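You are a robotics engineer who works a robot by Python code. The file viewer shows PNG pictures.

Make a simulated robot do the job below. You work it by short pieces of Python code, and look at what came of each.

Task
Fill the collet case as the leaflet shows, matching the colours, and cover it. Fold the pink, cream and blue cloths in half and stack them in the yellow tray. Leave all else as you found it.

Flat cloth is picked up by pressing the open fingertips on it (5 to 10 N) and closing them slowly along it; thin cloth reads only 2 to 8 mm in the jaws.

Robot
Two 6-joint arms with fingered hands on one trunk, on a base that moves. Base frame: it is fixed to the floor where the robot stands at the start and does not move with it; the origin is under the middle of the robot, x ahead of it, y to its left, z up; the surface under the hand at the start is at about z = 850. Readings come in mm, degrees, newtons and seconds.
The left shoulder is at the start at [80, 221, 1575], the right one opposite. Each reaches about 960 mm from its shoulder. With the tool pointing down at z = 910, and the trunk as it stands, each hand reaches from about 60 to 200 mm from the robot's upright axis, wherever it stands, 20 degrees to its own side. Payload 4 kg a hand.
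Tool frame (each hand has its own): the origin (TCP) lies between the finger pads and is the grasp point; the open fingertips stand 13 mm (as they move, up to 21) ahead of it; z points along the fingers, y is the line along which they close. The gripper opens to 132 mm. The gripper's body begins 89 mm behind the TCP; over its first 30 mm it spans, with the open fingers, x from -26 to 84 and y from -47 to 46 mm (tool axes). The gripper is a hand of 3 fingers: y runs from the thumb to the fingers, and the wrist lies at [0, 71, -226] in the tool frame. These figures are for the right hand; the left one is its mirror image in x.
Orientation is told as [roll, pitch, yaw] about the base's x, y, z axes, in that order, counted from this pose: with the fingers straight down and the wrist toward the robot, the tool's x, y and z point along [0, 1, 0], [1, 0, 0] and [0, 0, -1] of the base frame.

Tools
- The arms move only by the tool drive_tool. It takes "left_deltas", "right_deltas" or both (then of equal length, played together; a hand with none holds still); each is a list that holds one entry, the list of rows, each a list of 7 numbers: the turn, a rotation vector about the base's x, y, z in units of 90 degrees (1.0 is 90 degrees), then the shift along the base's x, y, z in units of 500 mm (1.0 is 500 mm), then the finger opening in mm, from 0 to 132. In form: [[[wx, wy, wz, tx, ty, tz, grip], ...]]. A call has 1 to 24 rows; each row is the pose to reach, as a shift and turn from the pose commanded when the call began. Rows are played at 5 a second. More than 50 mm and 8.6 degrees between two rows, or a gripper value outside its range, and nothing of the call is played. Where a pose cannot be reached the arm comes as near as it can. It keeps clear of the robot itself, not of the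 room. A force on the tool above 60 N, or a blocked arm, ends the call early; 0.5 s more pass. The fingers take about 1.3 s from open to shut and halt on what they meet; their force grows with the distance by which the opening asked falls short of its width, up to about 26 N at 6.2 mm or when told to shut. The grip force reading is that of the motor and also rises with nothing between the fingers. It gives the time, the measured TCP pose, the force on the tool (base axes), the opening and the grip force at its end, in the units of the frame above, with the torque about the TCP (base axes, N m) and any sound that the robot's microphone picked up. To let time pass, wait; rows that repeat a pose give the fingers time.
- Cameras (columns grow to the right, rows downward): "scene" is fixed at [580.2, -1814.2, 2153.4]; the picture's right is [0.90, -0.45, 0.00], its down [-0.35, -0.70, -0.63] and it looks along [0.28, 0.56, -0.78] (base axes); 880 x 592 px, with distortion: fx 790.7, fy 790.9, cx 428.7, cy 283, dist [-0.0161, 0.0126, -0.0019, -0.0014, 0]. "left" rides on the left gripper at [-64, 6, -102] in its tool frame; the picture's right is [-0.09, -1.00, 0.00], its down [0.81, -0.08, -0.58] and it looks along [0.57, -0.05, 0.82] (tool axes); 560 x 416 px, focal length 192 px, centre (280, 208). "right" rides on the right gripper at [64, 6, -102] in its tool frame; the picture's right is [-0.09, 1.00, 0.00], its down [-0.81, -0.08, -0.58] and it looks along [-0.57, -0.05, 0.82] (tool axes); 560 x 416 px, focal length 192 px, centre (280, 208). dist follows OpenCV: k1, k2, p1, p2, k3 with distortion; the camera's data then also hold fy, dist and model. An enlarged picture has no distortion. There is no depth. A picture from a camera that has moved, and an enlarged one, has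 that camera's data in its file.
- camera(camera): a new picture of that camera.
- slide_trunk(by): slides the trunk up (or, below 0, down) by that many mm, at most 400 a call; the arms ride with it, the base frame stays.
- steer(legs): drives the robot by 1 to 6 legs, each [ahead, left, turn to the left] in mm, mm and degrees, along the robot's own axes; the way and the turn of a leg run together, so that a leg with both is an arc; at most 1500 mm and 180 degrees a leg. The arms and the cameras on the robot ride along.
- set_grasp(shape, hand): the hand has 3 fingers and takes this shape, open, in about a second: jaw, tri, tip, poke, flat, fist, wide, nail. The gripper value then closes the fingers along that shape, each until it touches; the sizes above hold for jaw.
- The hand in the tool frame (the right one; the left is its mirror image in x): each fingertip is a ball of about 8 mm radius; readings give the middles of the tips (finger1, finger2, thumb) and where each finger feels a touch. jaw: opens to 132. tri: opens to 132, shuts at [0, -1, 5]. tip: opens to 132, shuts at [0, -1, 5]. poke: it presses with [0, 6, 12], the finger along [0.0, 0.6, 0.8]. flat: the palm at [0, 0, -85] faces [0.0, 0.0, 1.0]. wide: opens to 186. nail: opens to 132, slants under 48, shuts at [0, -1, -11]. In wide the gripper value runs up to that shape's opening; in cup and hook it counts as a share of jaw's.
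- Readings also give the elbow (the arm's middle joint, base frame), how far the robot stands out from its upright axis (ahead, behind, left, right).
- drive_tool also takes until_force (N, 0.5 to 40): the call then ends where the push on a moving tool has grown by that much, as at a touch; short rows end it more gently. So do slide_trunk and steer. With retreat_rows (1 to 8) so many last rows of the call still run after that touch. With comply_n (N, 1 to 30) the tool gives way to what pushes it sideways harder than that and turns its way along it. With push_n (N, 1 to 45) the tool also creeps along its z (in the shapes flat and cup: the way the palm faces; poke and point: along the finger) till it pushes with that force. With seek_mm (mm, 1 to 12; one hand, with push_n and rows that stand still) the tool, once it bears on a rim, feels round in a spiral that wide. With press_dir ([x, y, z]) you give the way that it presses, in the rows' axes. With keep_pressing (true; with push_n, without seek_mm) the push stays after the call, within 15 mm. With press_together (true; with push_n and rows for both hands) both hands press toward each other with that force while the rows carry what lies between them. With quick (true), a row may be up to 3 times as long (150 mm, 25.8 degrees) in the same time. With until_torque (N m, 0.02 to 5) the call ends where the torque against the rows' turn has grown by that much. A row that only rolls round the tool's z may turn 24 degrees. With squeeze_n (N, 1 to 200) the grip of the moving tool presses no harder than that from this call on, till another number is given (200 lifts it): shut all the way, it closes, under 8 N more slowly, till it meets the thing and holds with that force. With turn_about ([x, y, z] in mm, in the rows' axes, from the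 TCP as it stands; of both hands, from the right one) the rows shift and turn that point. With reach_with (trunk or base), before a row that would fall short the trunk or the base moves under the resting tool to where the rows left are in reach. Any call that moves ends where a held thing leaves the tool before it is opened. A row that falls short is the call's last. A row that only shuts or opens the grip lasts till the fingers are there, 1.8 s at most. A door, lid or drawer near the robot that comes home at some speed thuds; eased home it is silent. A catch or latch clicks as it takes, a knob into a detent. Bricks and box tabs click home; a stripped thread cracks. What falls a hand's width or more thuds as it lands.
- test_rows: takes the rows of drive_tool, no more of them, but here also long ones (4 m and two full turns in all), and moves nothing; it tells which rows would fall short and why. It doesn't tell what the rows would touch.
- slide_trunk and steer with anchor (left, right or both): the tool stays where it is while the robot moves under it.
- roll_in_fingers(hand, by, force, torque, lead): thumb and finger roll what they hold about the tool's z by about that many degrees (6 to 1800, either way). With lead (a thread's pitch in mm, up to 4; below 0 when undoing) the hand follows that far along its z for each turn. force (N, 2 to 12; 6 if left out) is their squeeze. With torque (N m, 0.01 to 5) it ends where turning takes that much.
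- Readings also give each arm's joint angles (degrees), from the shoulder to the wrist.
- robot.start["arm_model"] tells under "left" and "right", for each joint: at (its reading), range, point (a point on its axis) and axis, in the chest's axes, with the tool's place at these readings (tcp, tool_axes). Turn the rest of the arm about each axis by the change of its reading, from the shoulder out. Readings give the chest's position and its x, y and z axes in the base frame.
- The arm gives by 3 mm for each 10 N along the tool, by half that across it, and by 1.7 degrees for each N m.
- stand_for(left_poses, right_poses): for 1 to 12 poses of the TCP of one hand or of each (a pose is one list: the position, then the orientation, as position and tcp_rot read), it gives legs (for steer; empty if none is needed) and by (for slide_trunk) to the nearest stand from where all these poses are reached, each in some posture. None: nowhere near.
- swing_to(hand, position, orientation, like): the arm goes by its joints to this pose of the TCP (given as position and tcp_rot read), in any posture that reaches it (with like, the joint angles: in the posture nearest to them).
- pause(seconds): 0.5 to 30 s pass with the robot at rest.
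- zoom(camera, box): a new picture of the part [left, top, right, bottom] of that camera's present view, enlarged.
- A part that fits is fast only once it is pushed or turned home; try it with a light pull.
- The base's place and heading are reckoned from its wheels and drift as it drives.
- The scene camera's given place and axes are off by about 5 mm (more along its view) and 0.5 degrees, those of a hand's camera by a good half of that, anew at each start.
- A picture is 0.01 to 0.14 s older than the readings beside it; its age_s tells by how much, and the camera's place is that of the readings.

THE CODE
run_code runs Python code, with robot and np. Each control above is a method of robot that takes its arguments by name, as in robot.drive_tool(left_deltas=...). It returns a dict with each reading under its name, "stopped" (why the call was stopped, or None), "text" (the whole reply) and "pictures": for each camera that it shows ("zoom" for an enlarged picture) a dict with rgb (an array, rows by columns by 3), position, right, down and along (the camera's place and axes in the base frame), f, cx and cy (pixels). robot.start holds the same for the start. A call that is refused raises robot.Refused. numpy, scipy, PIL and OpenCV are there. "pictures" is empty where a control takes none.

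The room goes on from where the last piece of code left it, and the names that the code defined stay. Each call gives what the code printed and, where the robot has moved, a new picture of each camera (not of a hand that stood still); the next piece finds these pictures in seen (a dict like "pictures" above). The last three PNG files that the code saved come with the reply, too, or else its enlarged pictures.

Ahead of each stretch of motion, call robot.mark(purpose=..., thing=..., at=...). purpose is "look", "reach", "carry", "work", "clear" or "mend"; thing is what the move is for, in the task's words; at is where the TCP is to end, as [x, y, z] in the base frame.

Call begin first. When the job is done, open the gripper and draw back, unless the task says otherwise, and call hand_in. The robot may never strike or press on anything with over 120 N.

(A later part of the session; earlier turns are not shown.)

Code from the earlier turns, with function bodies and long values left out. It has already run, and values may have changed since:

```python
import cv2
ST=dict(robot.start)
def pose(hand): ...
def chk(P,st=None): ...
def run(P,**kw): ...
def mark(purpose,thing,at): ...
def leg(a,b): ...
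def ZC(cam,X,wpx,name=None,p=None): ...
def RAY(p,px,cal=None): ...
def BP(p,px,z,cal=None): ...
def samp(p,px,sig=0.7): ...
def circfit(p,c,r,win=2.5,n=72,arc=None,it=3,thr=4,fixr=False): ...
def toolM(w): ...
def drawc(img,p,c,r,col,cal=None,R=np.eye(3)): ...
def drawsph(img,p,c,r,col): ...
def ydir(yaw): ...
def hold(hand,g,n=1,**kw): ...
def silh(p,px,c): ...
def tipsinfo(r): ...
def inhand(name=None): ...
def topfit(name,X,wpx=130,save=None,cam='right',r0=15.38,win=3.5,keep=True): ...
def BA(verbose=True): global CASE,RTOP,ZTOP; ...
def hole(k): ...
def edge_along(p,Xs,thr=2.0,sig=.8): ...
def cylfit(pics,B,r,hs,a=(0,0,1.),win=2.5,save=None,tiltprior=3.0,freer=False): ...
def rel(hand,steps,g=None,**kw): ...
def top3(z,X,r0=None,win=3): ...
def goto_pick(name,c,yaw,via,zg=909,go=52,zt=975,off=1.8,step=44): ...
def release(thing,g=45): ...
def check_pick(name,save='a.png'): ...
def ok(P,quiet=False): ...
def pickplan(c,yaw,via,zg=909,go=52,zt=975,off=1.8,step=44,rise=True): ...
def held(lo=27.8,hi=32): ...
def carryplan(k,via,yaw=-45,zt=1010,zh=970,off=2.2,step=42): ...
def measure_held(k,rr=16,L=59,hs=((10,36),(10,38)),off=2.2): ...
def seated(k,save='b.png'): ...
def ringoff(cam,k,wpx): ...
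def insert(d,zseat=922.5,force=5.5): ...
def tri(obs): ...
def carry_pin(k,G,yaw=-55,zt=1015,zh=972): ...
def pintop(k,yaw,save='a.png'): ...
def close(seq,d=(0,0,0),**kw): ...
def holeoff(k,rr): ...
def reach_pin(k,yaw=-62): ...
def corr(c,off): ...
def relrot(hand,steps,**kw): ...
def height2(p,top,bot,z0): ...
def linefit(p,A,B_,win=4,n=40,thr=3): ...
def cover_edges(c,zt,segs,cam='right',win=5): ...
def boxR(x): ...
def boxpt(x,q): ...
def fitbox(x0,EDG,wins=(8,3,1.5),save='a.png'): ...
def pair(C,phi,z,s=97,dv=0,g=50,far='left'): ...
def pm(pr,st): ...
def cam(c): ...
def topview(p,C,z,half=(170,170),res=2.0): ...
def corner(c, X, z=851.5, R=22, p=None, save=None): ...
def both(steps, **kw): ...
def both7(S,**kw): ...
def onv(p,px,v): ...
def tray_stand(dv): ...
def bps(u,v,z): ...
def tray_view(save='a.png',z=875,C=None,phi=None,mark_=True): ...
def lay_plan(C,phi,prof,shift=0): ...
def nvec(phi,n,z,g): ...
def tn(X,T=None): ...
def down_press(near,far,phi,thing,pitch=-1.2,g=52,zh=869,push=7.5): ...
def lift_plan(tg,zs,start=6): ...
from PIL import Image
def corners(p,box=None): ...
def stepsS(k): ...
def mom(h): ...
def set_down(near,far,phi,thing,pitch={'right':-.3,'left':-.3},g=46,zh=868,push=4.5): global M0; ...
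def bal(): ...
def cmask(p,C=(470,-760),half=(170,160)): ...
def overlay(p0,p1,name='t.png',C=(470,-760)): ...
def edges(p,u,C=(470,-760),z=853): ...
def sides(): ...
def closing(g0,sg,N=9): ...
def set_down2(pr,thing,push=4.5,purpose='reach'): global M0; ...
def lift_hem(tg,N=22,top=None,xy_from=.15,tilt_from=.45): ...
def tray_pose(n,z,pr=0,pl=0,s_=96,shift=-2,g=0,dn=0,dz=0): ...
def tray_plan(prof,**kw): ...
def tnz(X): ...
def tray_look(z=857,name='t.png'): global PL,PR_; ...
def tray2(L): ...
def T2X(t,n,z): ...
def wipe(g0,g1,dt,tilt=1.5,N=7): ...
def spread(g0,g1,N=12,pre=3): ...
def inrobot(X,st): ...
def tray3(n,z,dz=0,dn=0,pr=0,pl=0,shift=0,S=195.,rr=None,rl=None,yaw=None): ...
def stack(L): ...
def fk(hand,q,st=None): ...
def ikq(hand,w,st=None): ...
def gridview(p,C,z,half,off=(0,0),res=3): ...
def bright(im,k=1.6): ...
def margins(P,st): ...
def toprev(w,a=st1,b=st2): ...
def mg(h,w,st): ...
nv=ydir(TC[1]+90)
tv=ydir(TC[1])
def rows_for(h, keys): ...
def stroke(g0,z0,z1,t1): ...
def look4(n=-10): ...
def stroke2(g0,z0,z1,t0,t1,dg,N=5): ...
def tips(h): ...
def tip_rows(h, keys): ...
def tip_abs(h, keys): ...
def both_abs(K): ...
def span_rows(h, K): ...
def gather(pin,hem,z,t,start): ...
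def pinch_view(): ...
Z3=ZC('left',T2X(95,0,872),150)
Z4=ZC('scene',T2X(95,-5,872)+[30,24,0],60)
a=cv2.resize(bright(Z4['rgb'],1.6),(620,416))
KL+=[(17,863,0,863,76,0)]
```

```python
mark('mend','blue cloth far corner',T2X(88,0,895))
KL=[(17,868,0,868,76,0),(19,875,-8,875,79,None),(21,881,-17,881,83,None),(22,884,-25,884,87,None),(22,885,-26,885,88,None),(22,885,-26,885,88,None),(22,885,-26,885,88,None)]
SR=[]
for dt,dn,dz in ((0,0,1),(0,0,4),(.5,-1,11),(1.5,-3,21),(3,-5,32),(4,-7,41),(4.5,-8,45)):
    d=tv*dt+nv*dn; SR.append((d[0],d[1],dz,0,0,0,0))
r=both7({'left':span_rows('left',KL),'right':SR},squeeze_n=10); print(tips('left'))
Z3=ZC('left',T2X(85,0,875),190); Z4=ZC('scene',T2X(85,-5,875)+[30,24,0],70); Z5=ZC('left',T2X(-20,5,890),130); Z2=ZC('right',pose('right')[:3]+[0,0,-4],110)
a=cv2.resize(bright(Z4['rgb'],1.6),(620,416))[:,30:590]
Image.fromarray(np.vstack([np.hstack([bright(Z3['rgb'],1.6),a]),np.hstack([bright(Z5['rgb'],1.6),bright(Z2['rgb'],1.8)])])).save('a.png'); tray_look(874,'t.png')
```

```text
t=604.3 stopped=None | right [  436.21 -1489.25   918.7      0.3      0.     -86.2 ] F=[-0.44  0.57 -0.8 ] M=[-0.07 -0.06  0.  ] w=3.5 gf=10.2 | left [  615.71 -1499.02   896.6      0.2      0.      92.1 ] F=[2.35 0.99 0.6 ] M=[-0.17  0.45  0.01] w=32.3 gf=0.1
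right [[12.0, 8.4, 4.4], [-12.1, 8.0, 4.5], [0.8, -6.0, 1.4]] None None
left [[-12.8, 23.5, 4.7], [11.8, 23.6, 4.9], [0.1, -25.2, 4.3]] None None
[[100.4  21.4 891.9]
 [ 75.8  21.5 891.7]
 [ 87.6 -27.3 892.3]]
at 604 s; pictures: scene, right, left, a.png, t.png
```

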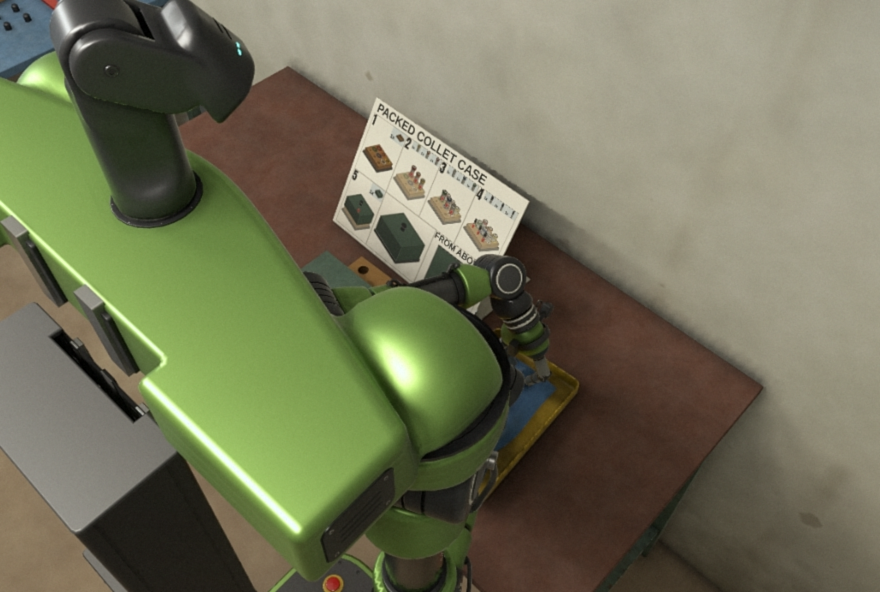

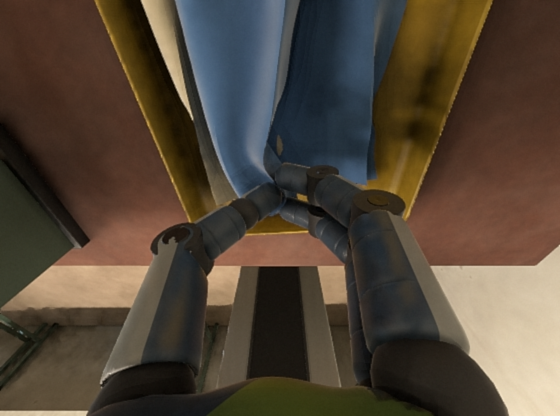

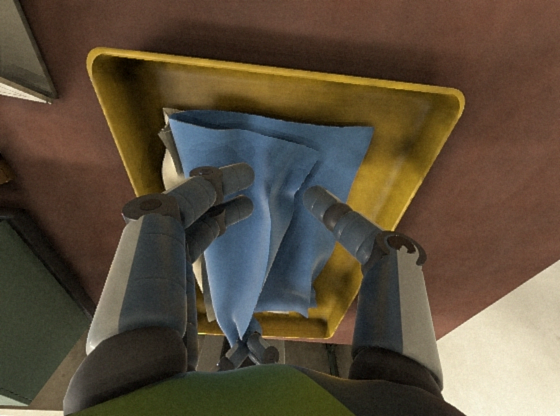

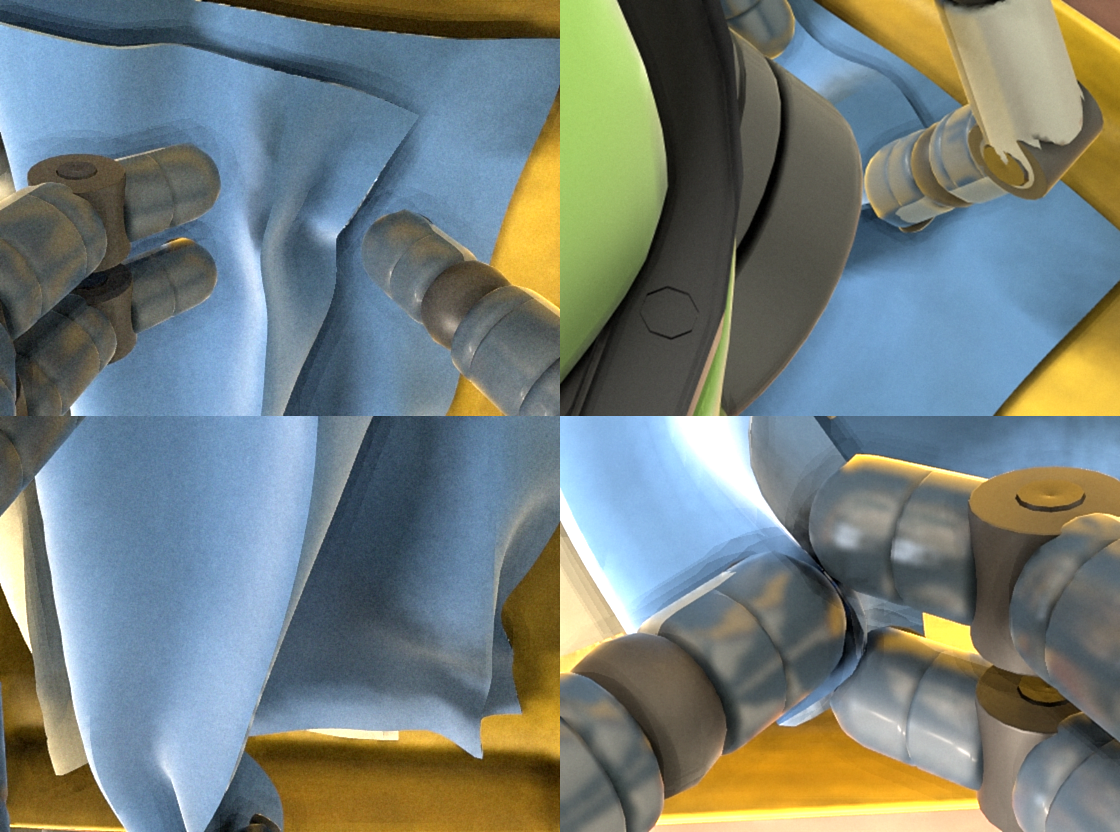

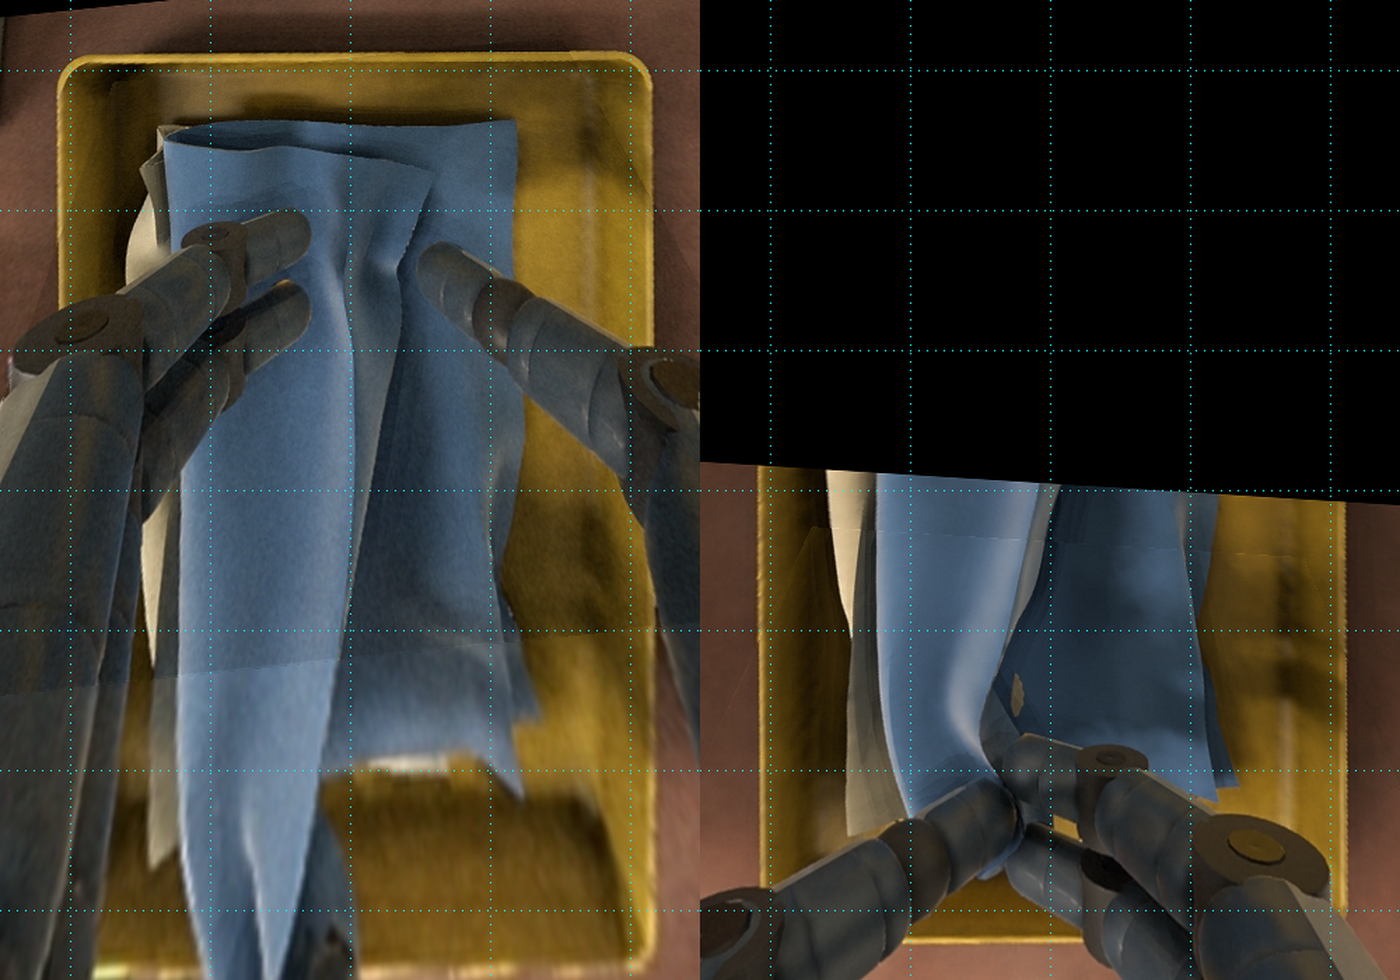

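```python
mark('mend','blue cloth far corner',T2X(95,-11,874))
KL=[(25,882,-24,882,90,None),(30,877,-21,877,94,None),(32,870,-20,870,95,None),(32,864,-20,864,95,None),(32,861.8,-20,862,95,None)]
for i in range(1,9):
    s=52-(52-17)*i/8; KL.append((-20+s,861.8,-20,861.8-.1*i,95,None if i<8 else 0))
KL+=[(-3,861.6,-20,861,95,0)]
M0={h:mom(h) for h in ('left','right')}
r=both7({'left':span_rows('left',KL)},squeeze_n=8); bal(); print(tips('left')); pinch_view(); tray_look(872,'t.png')
```

```text
t=607.6 stopped=None | right [  436.09 -1489.     918.8      0.3      0.     -86.2 ] F=[-0.34  0.86 -0.5 ] M=[-0.11 -0.06  0.01] w=3.5 gf=9.9 | left [  623.59 -1508.08   874.      -0.1     -2.2     92.2 ] F=[2.01 2.16 2.9 ] M=[-0.15  0.45  0.03] w=11.8 gf=7.9
right [[12.0, 8.4, 4.4], [-12.1, 8.0, 4.5], [0.8, -6.0, 1.4]] None None
left [[-12.3, 10.5, 3.8], [11.6, 10.4, 3.1], [0.3, -8.5, 1.7]] None None
left press 2.3 N, acts at +10 mm (left of TCP) Fv 2.2
right press 0.3 N, acts at -137 mm (left of TCP) Fv 0.9
[[107.5  -0.7 870.6]
 [ 83.6  -0.9 871.3]
 [ 95.  -19.8 872. ]]
at 608 s; pictures: scene, left, b.png, t.png
```

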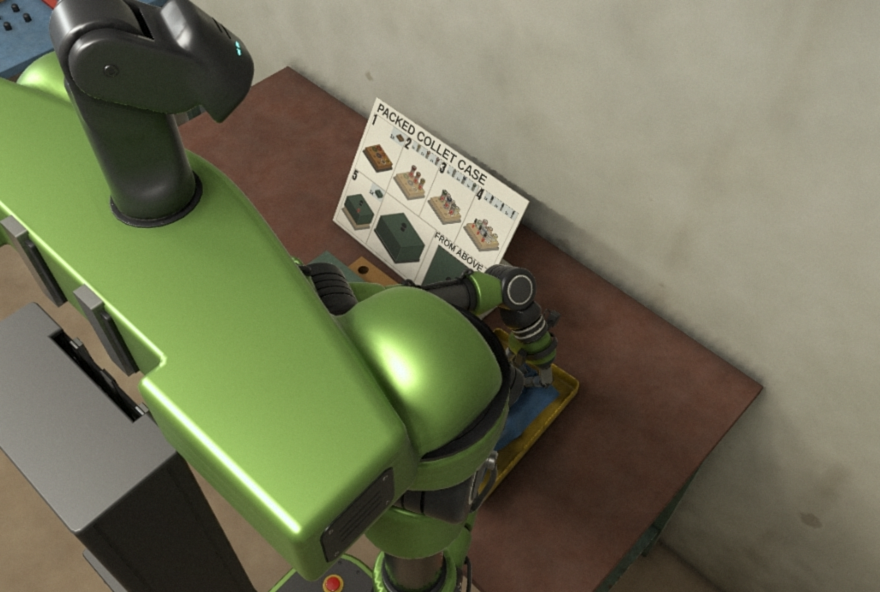

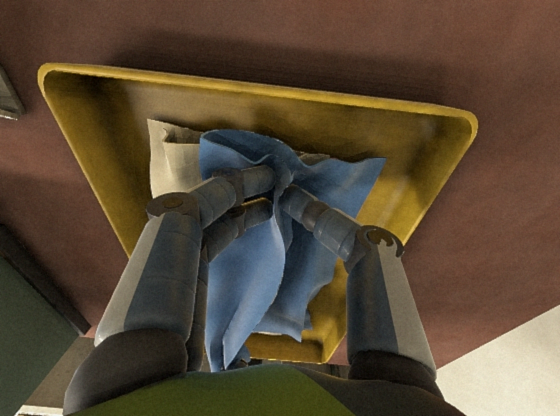

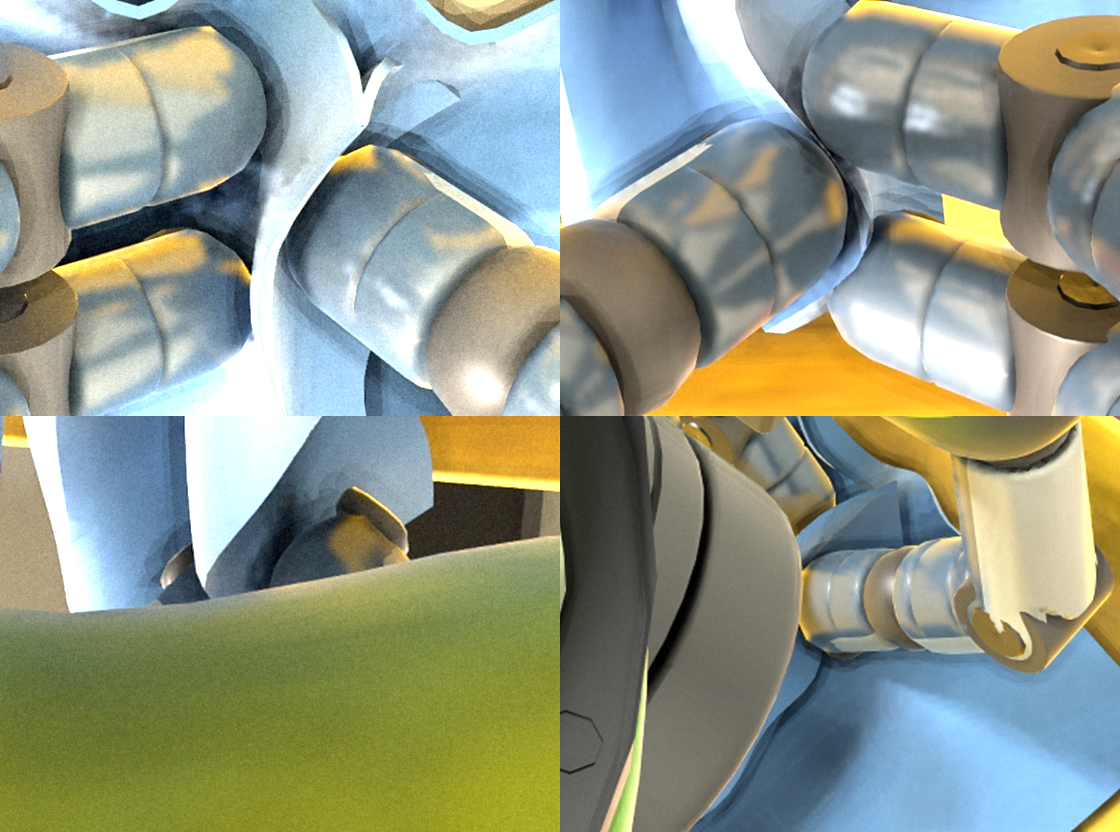

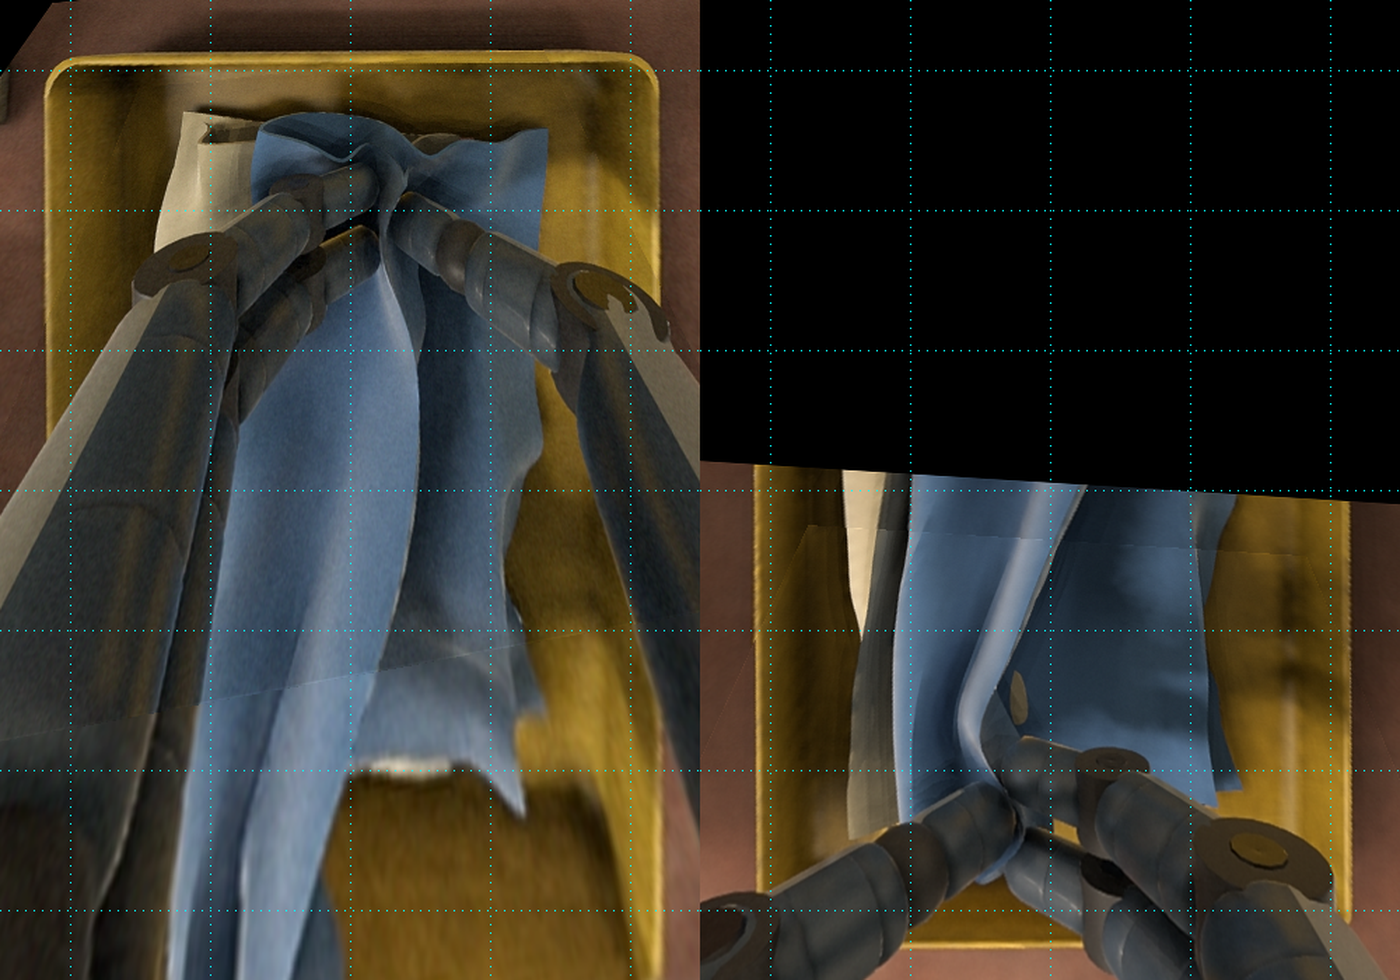

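```python
mark('mend','blue cloth',T2X(95,-2,905))
SL=[]
for dn,dz in ((0,2),(1,6),(3,13),(6,21),(8,28),(9,31)):
    d=nv*dn; SL.append((d[0],d[1],dz,-2.2*min(1,dz/20),0,0,0))
r=both7({'left':SL},squeeze_n=10); print(tips('left')); pinch_view(); look4(0)
```

```text
t=609.6 stopped=None | right [  436.24 -1489.16   918.8      0.3      0.     -86.2 ] F=[-0.47  0.48 -0.3 ] M=[-0.09 -0.08  0.01] w=3.5 gf=10.1 | left [  623.36 -1499.23   904.8      0.1     -0.1     92.1 ] F=[1.97 1.12 0.7 ] M=[-0.19  0.38  0.03] w=7.1 gf=10.1
right [[12.0, 8.4, 4.4], [-12.1, 8.0, 4.5], [0.8, -6.0, 1.4]] None None
left [[-11.6, 9.2, 3.9], [11.4, 7.3, 3.7], [-0.5, -8.4, 2.6]] None None
[[106.9   6.7 900.9]
 [ 83.9   4.7 901.1]
 [ 95.8 -10.9 902.2]]
at 610 s; pictures: scene, left, b.png, t.png, a.png
```

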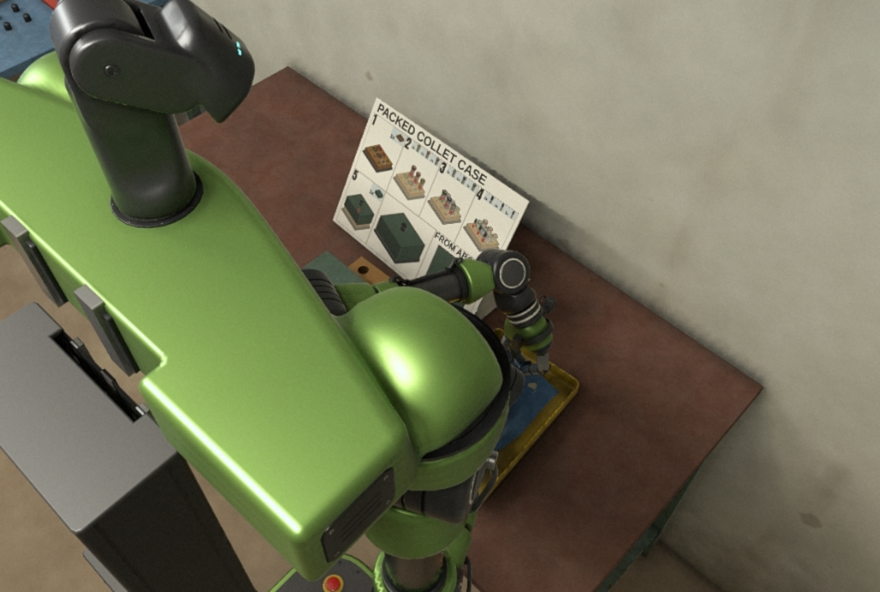

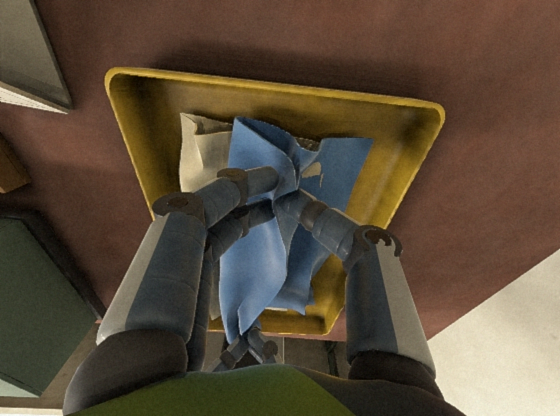

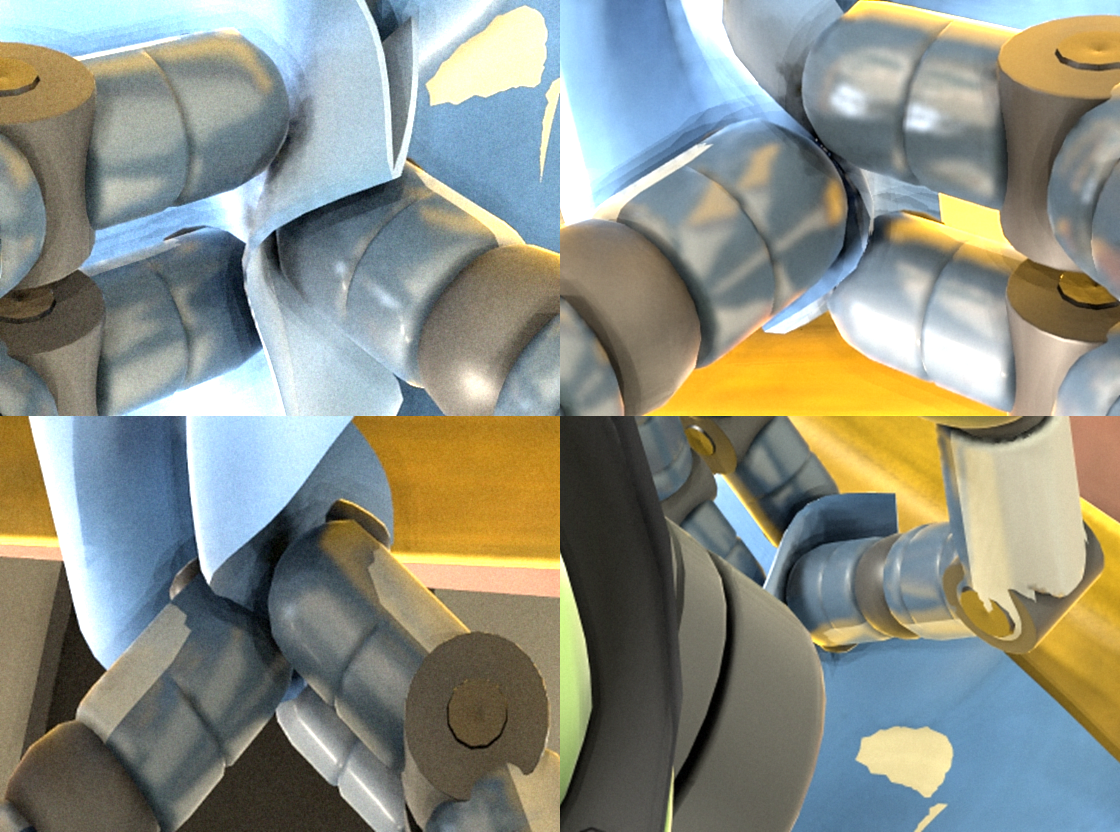

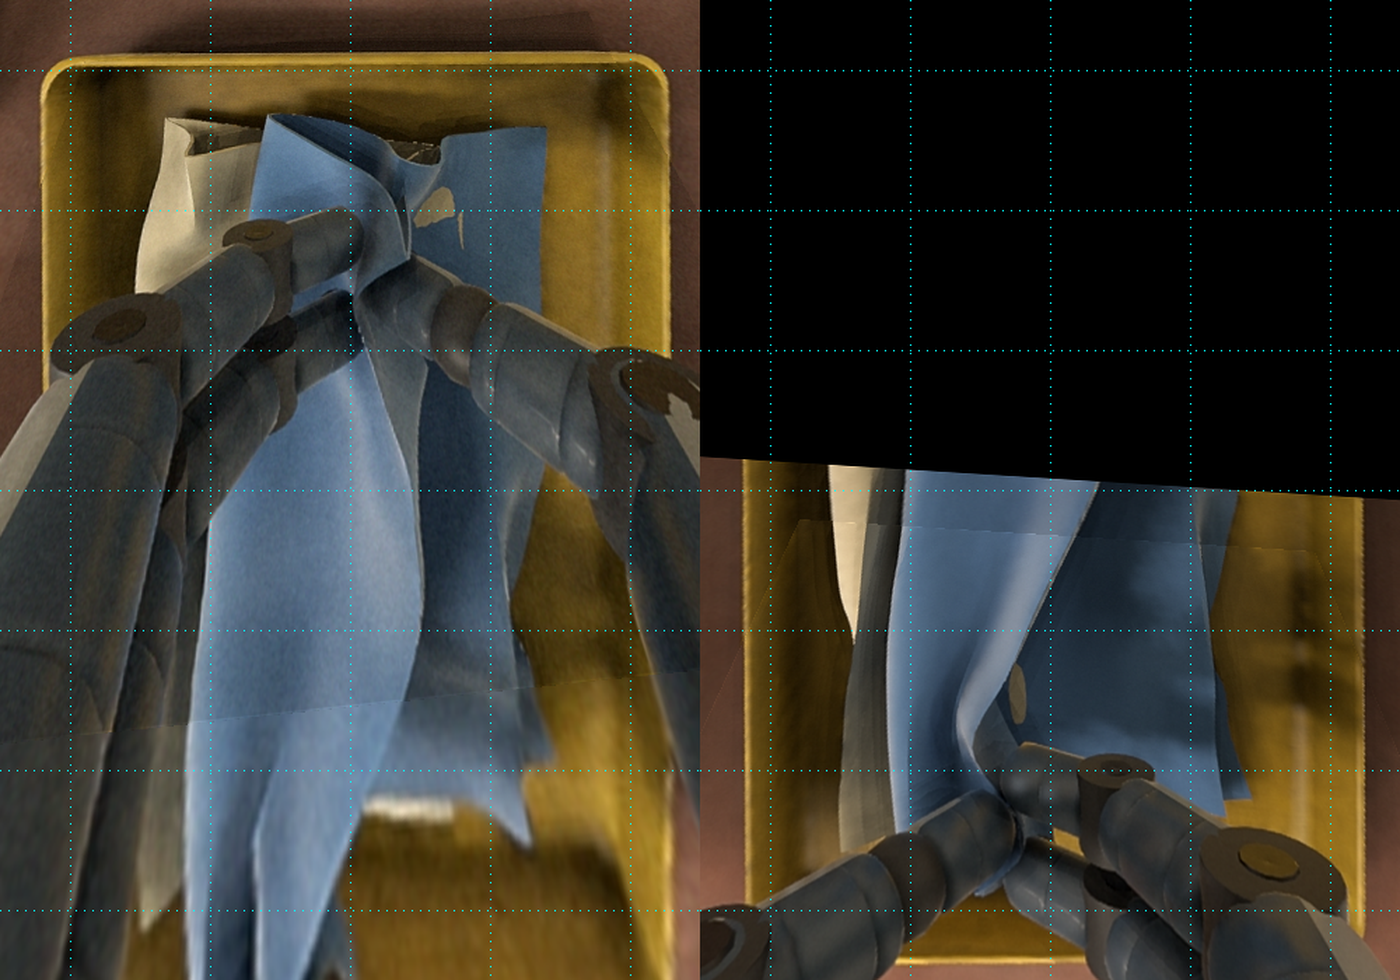

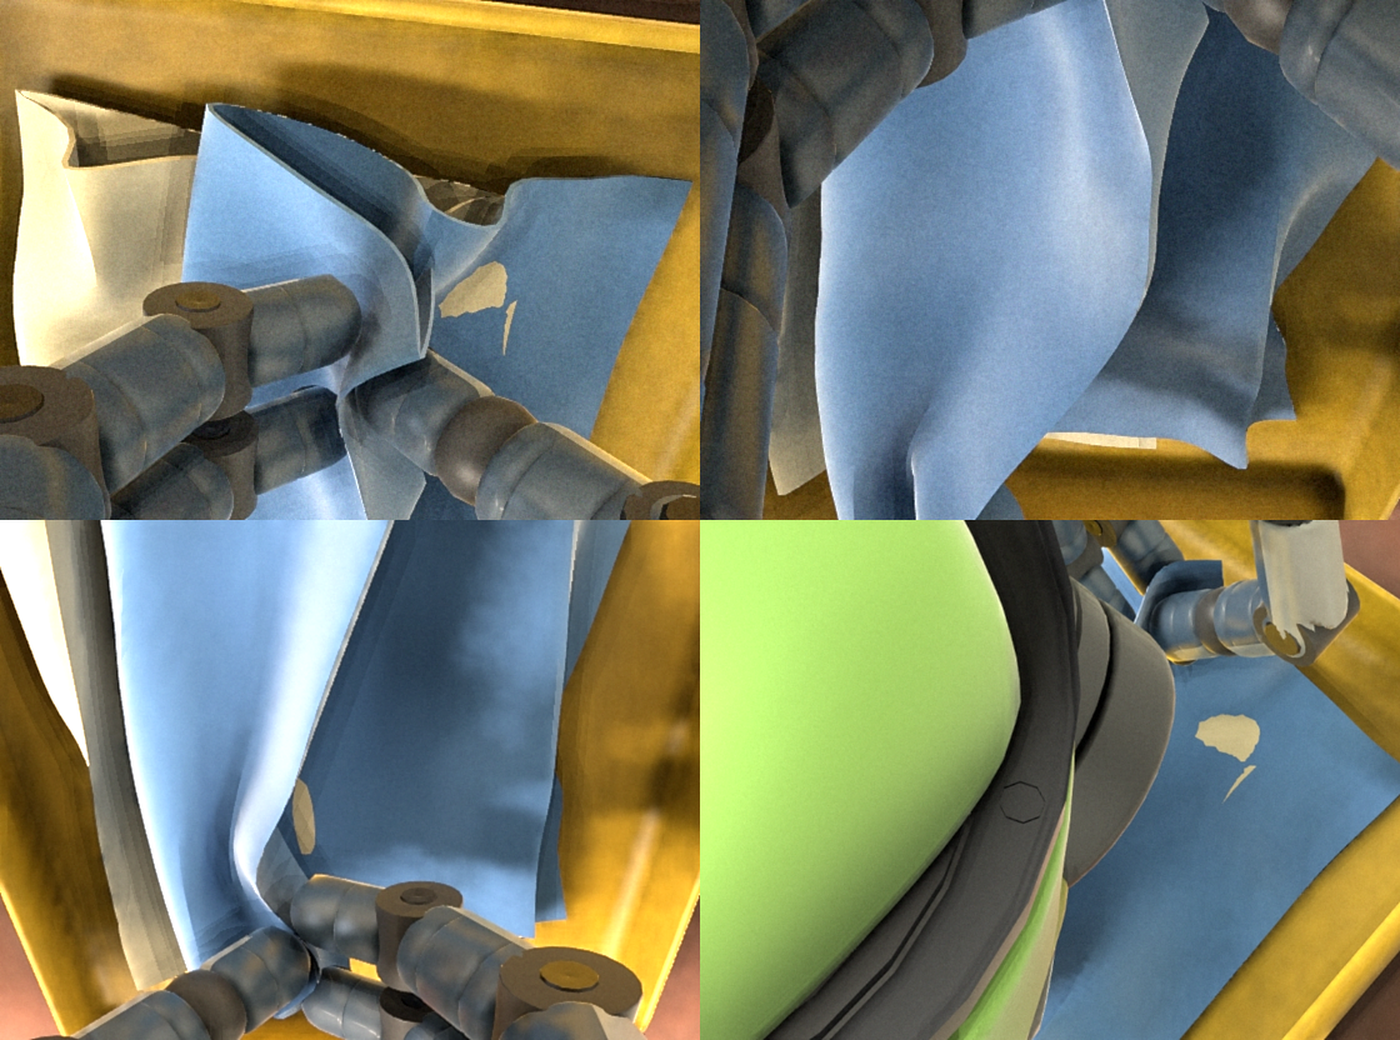

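```python
print(tnz(pose('right')[:3]),tnz(pose('left')[:3]))
K=[(-91.5,14.5,921,95.6,0,910,0),(-92,16,927,96,4,920,0),(-92.5,18,938,96.5,9,935,0),(-93,20,953,97,13,953,0),(-93.5,20,970,97.5,14,972,0),(-94,17,987,98,12,990,0),(-94,11,1003,98,6,1006,0),(-94,3,1017,98,-1,1020,0),(-94,-4,1027,98,-7,1030,0),(-94,-7,1031,98,-10,1034,0)]
P=tray2(K); chk(P); good=ok(P)
if good:
    mark('mend','blue cloth',P['right'][-1]); r=run(P); print(ST['right_fingertips'],ST['left_fingertips']); tray_look(864,'t.png')
    Z1=ZC('left',T2X(100,-20,870),130); Z2=ZC('right',T2X(-80,-20,870),140)
    Image.fromarray(np.hstack([bright(Z1['rgb'],1.8),bright(Z2['rgb'],2.2)])).save('b.png')
```

```text
[[-91.3  14.  918.8]] [[ 95.3  -2.6 904.8]]
left 10 rows; min joint margin 28.7, min reach margin 59.4 end q [-21.64  23.08   0.    80.15  36.44 -86.34 115.99]
right 10 rows; min joint margin 19.2, min reach margin 202.9 end q [-19.57  -8.11   0.   118.8   38.42 -95.84 115.76]
t=612.1 stopped=None | left [  626.45 -1506.53  1034.4      0.1     -0.1     92.1 ] F=[2.04 1.94 0.8 ] M=[-0.3   0.41  0.01] w=6.0 gf=10.9 | right [  434.42 -1510.74  1030.9      0.      -0.1    -85.8 ] F=[ 0.    0.32 -1.2 ] M=[-0.02  0.02  0.01] w=3.5 gf=9.7
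[[12.0, 8.4, 4.4], [-12.1, 8.0, 4.5], [0.8, -6.0, 1.4]] [[-12.3, 7.9, 4.0], [12.5, 8.2, 4.2], [-0.5, -8.4, 2.6]]
at 614 s; pictures: scene, right, left, t.png, b.png
```

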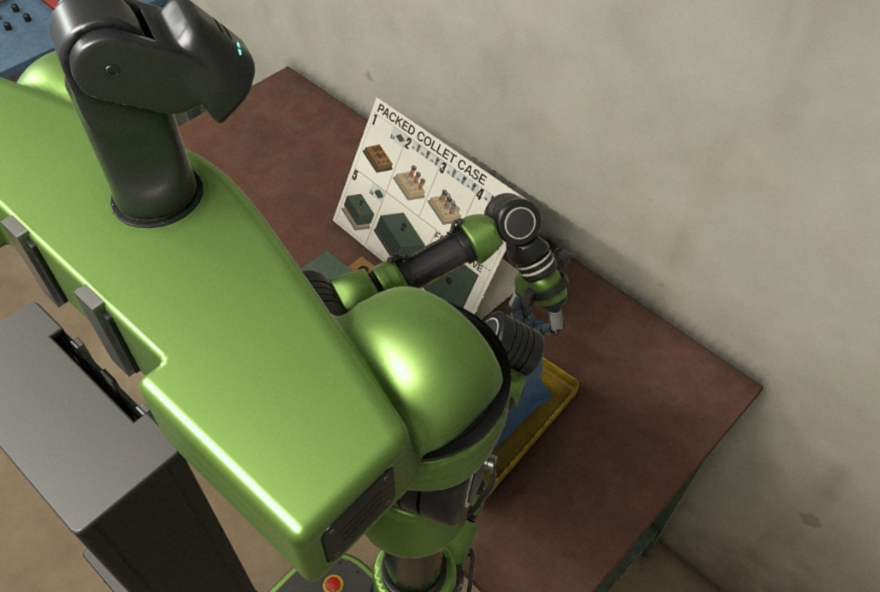

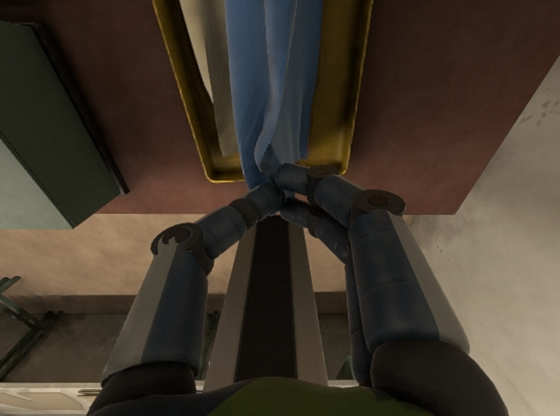

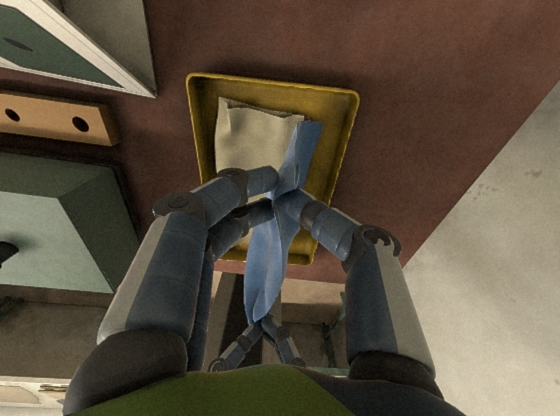

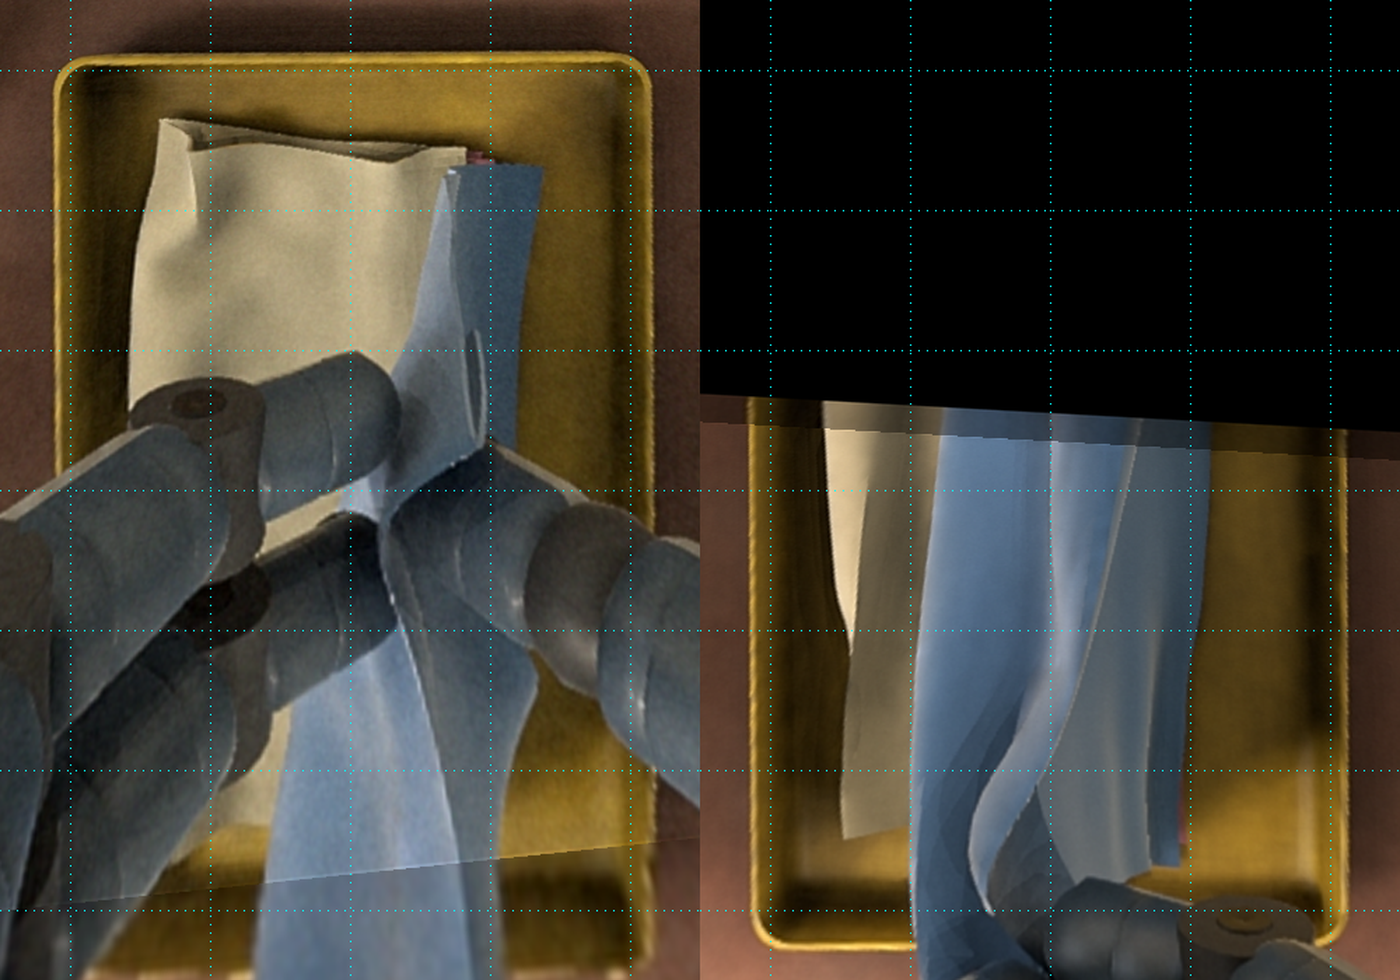

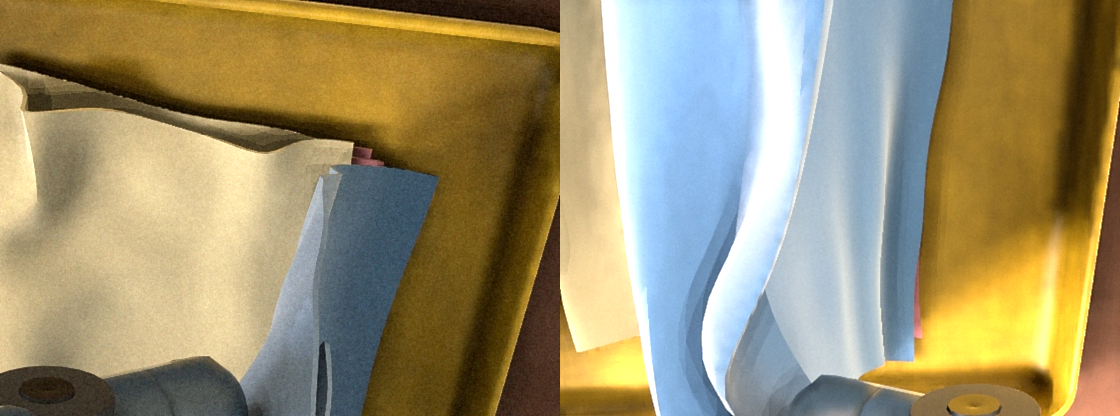

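```python
K=[(-93.5,-6,1030,98.5,-6,1034,0),(-92.5,-3,1027,99.5,2,1034,-1),(-91.5,2,1022,100.3,12,1033,-2),(-90.5,9,1015,101,23,1030,-3),(-90,17,1007,101.3,33,1022,-3),(-90,25,999,101.3,41,1014,-3),(-90,31,993,101.3,47,1008,-3),(-90,34,990,101.3,50,1005,-3)]
K=[(*k[:6],-k[6]) for k in K]
P=tray2(K); good=ok(P)
if good:
    mark('work','fold blue cloth',P['right'][-1]); r=run(P); print(ST['right_fingertips'],ST['left_fingertips']); tray_look(862,'t.png')
```

```text
t=619.7 stopped=None | left [  627.61 -1446.33  1005.      -0.1      0.3     94.6 ] F=[2.1  1.18 1.1 ] M=[-0.18  0.42  0.02] w=6.0 gf=9.5 | right [  436.28 -1469.71   990.5      0.2      0.1    -83.  ] F=[-0.06  0.44 -0.3 ] M=[-0.07 -0.01  0.  ] w=3.5 gf=9.5
[[12.0, 8.4, 4.4], [-12.1, 8.0, 4.5], [0.8, -6.0, 1.4]] [[-12.6, 9.4, 4.1], [12.5, 8.2, 4.2], [-0.5, -8.4, 2.6]]
at 620 s; pictures: scene, right, left, t.png
```

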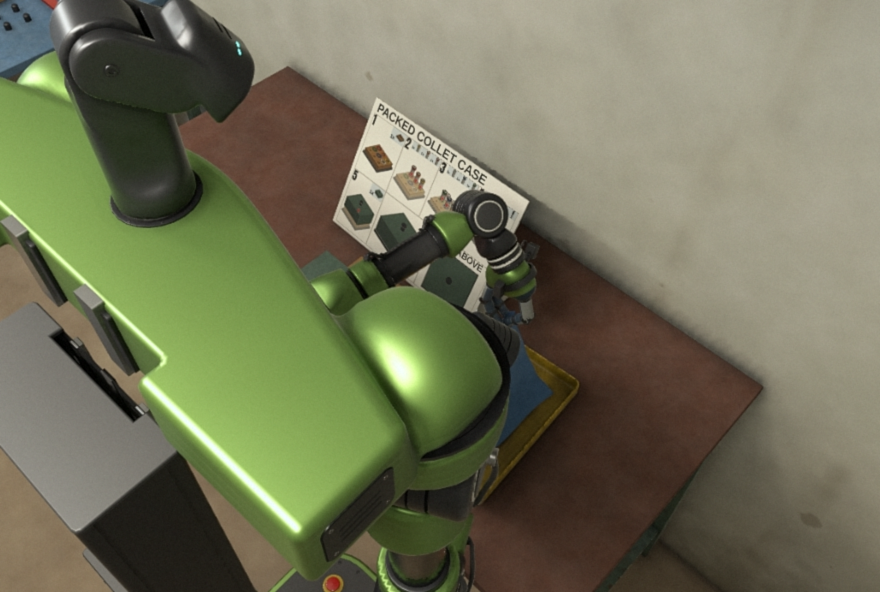

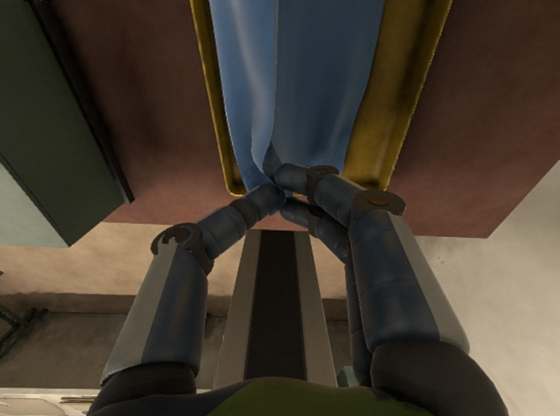

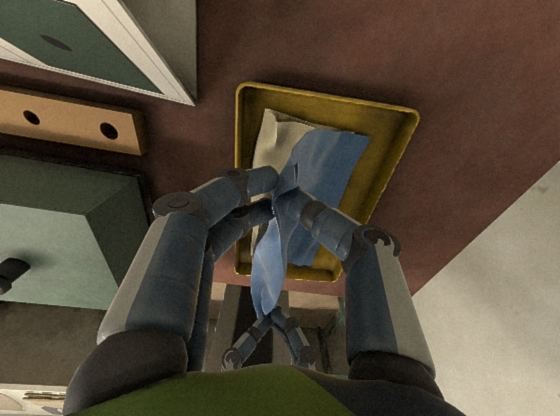

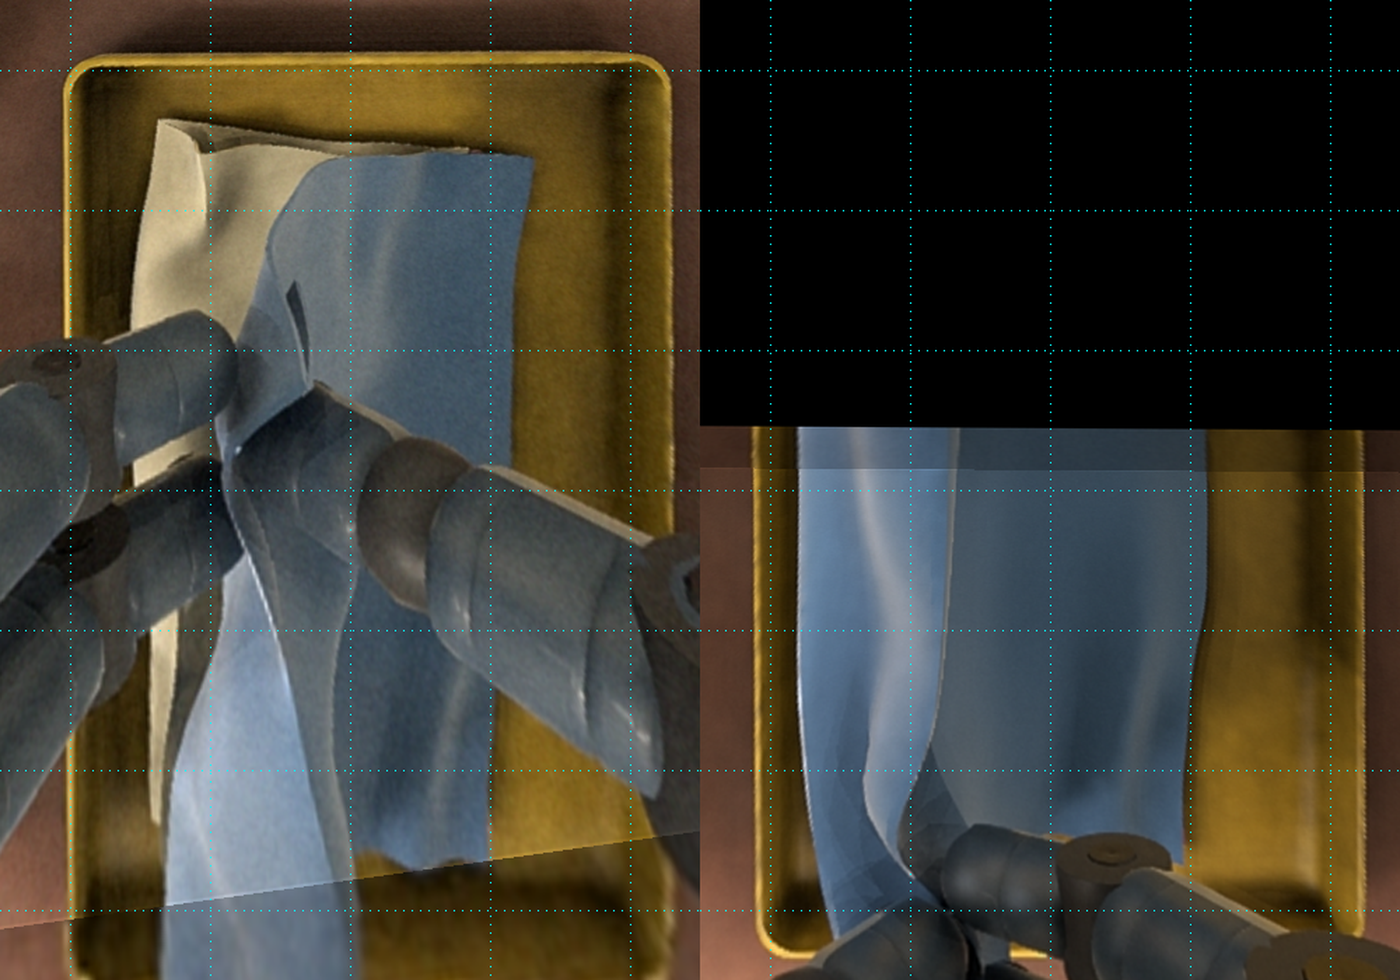

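```python
K=[(-90.5,38,986,101,53,1001,3),(-92,48,976,100,59,992,2),(-94,62,962,98.5,67,978,1),(-96,77,947,97.5,75,960,0),(-97.5,89,934,97,80,942,-1),(-98.5,93,923,97,80,927,-2),(-99,87,917,96.5,73,919,-3),(-99.5,75,917,96.5,60,918,-3.5),(-100,60,919,96,45,920,-4),(-100.5,44,920,96,28,921,-4),(-101,28,918,95.5,12,919,-4),(-101.5,13,914,95.5,-3,915,-4),(-102,0,909,95,-16,910,-4),(-102,-9,905,95,-25,906,-4),(-102,-13,903,95,-29,904,-4)]
P=tray2(K); chk(P); good=ok(P)
if good:
    mark('work','fold blue cloth',P['right'][-1]); r=run(P); print(ST['right_fingertips'],ST['left_fingertips']); look4(-10)
```

```text
left 15 rows; min joint margin 29.3, min reach margin 43.5 end q [-23.47  26.95   0.    52.18  40.25 -68.67  98.98]
right 15 rows; min joint margin 27.4, min reach margin 184.5 end q [-19.32 -11.52   0.   100.47  38.48 -76.46 105.19]
t=626.9 stopped=None | left [  623.83 -1525.83   903.4      0.      -0.2     88.6 ] F=[1.62 1.03 1.4 ] M=[-0.13  0.36  0.05] w=5.9 gf=10.1 | right [  426.33 -1516.73   903.      -0.1     -0.1    -89.9 ] F=[ 0.1  0.6 -0.3] M=[-0.1   0.01  0.01] w=3.5 gf=9.8
[[12.0, 8.4, 4.4], [-12.1, 8.0, 4.5], [0.8, -6.0, 1.4]] [[-12.6, 8.1, 3.9], [12.5, 8.2, 4.2], [-0.5, -8.4, 2.6]]
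at 628 s; pictures: scene, right, left, t.png, a.png
```

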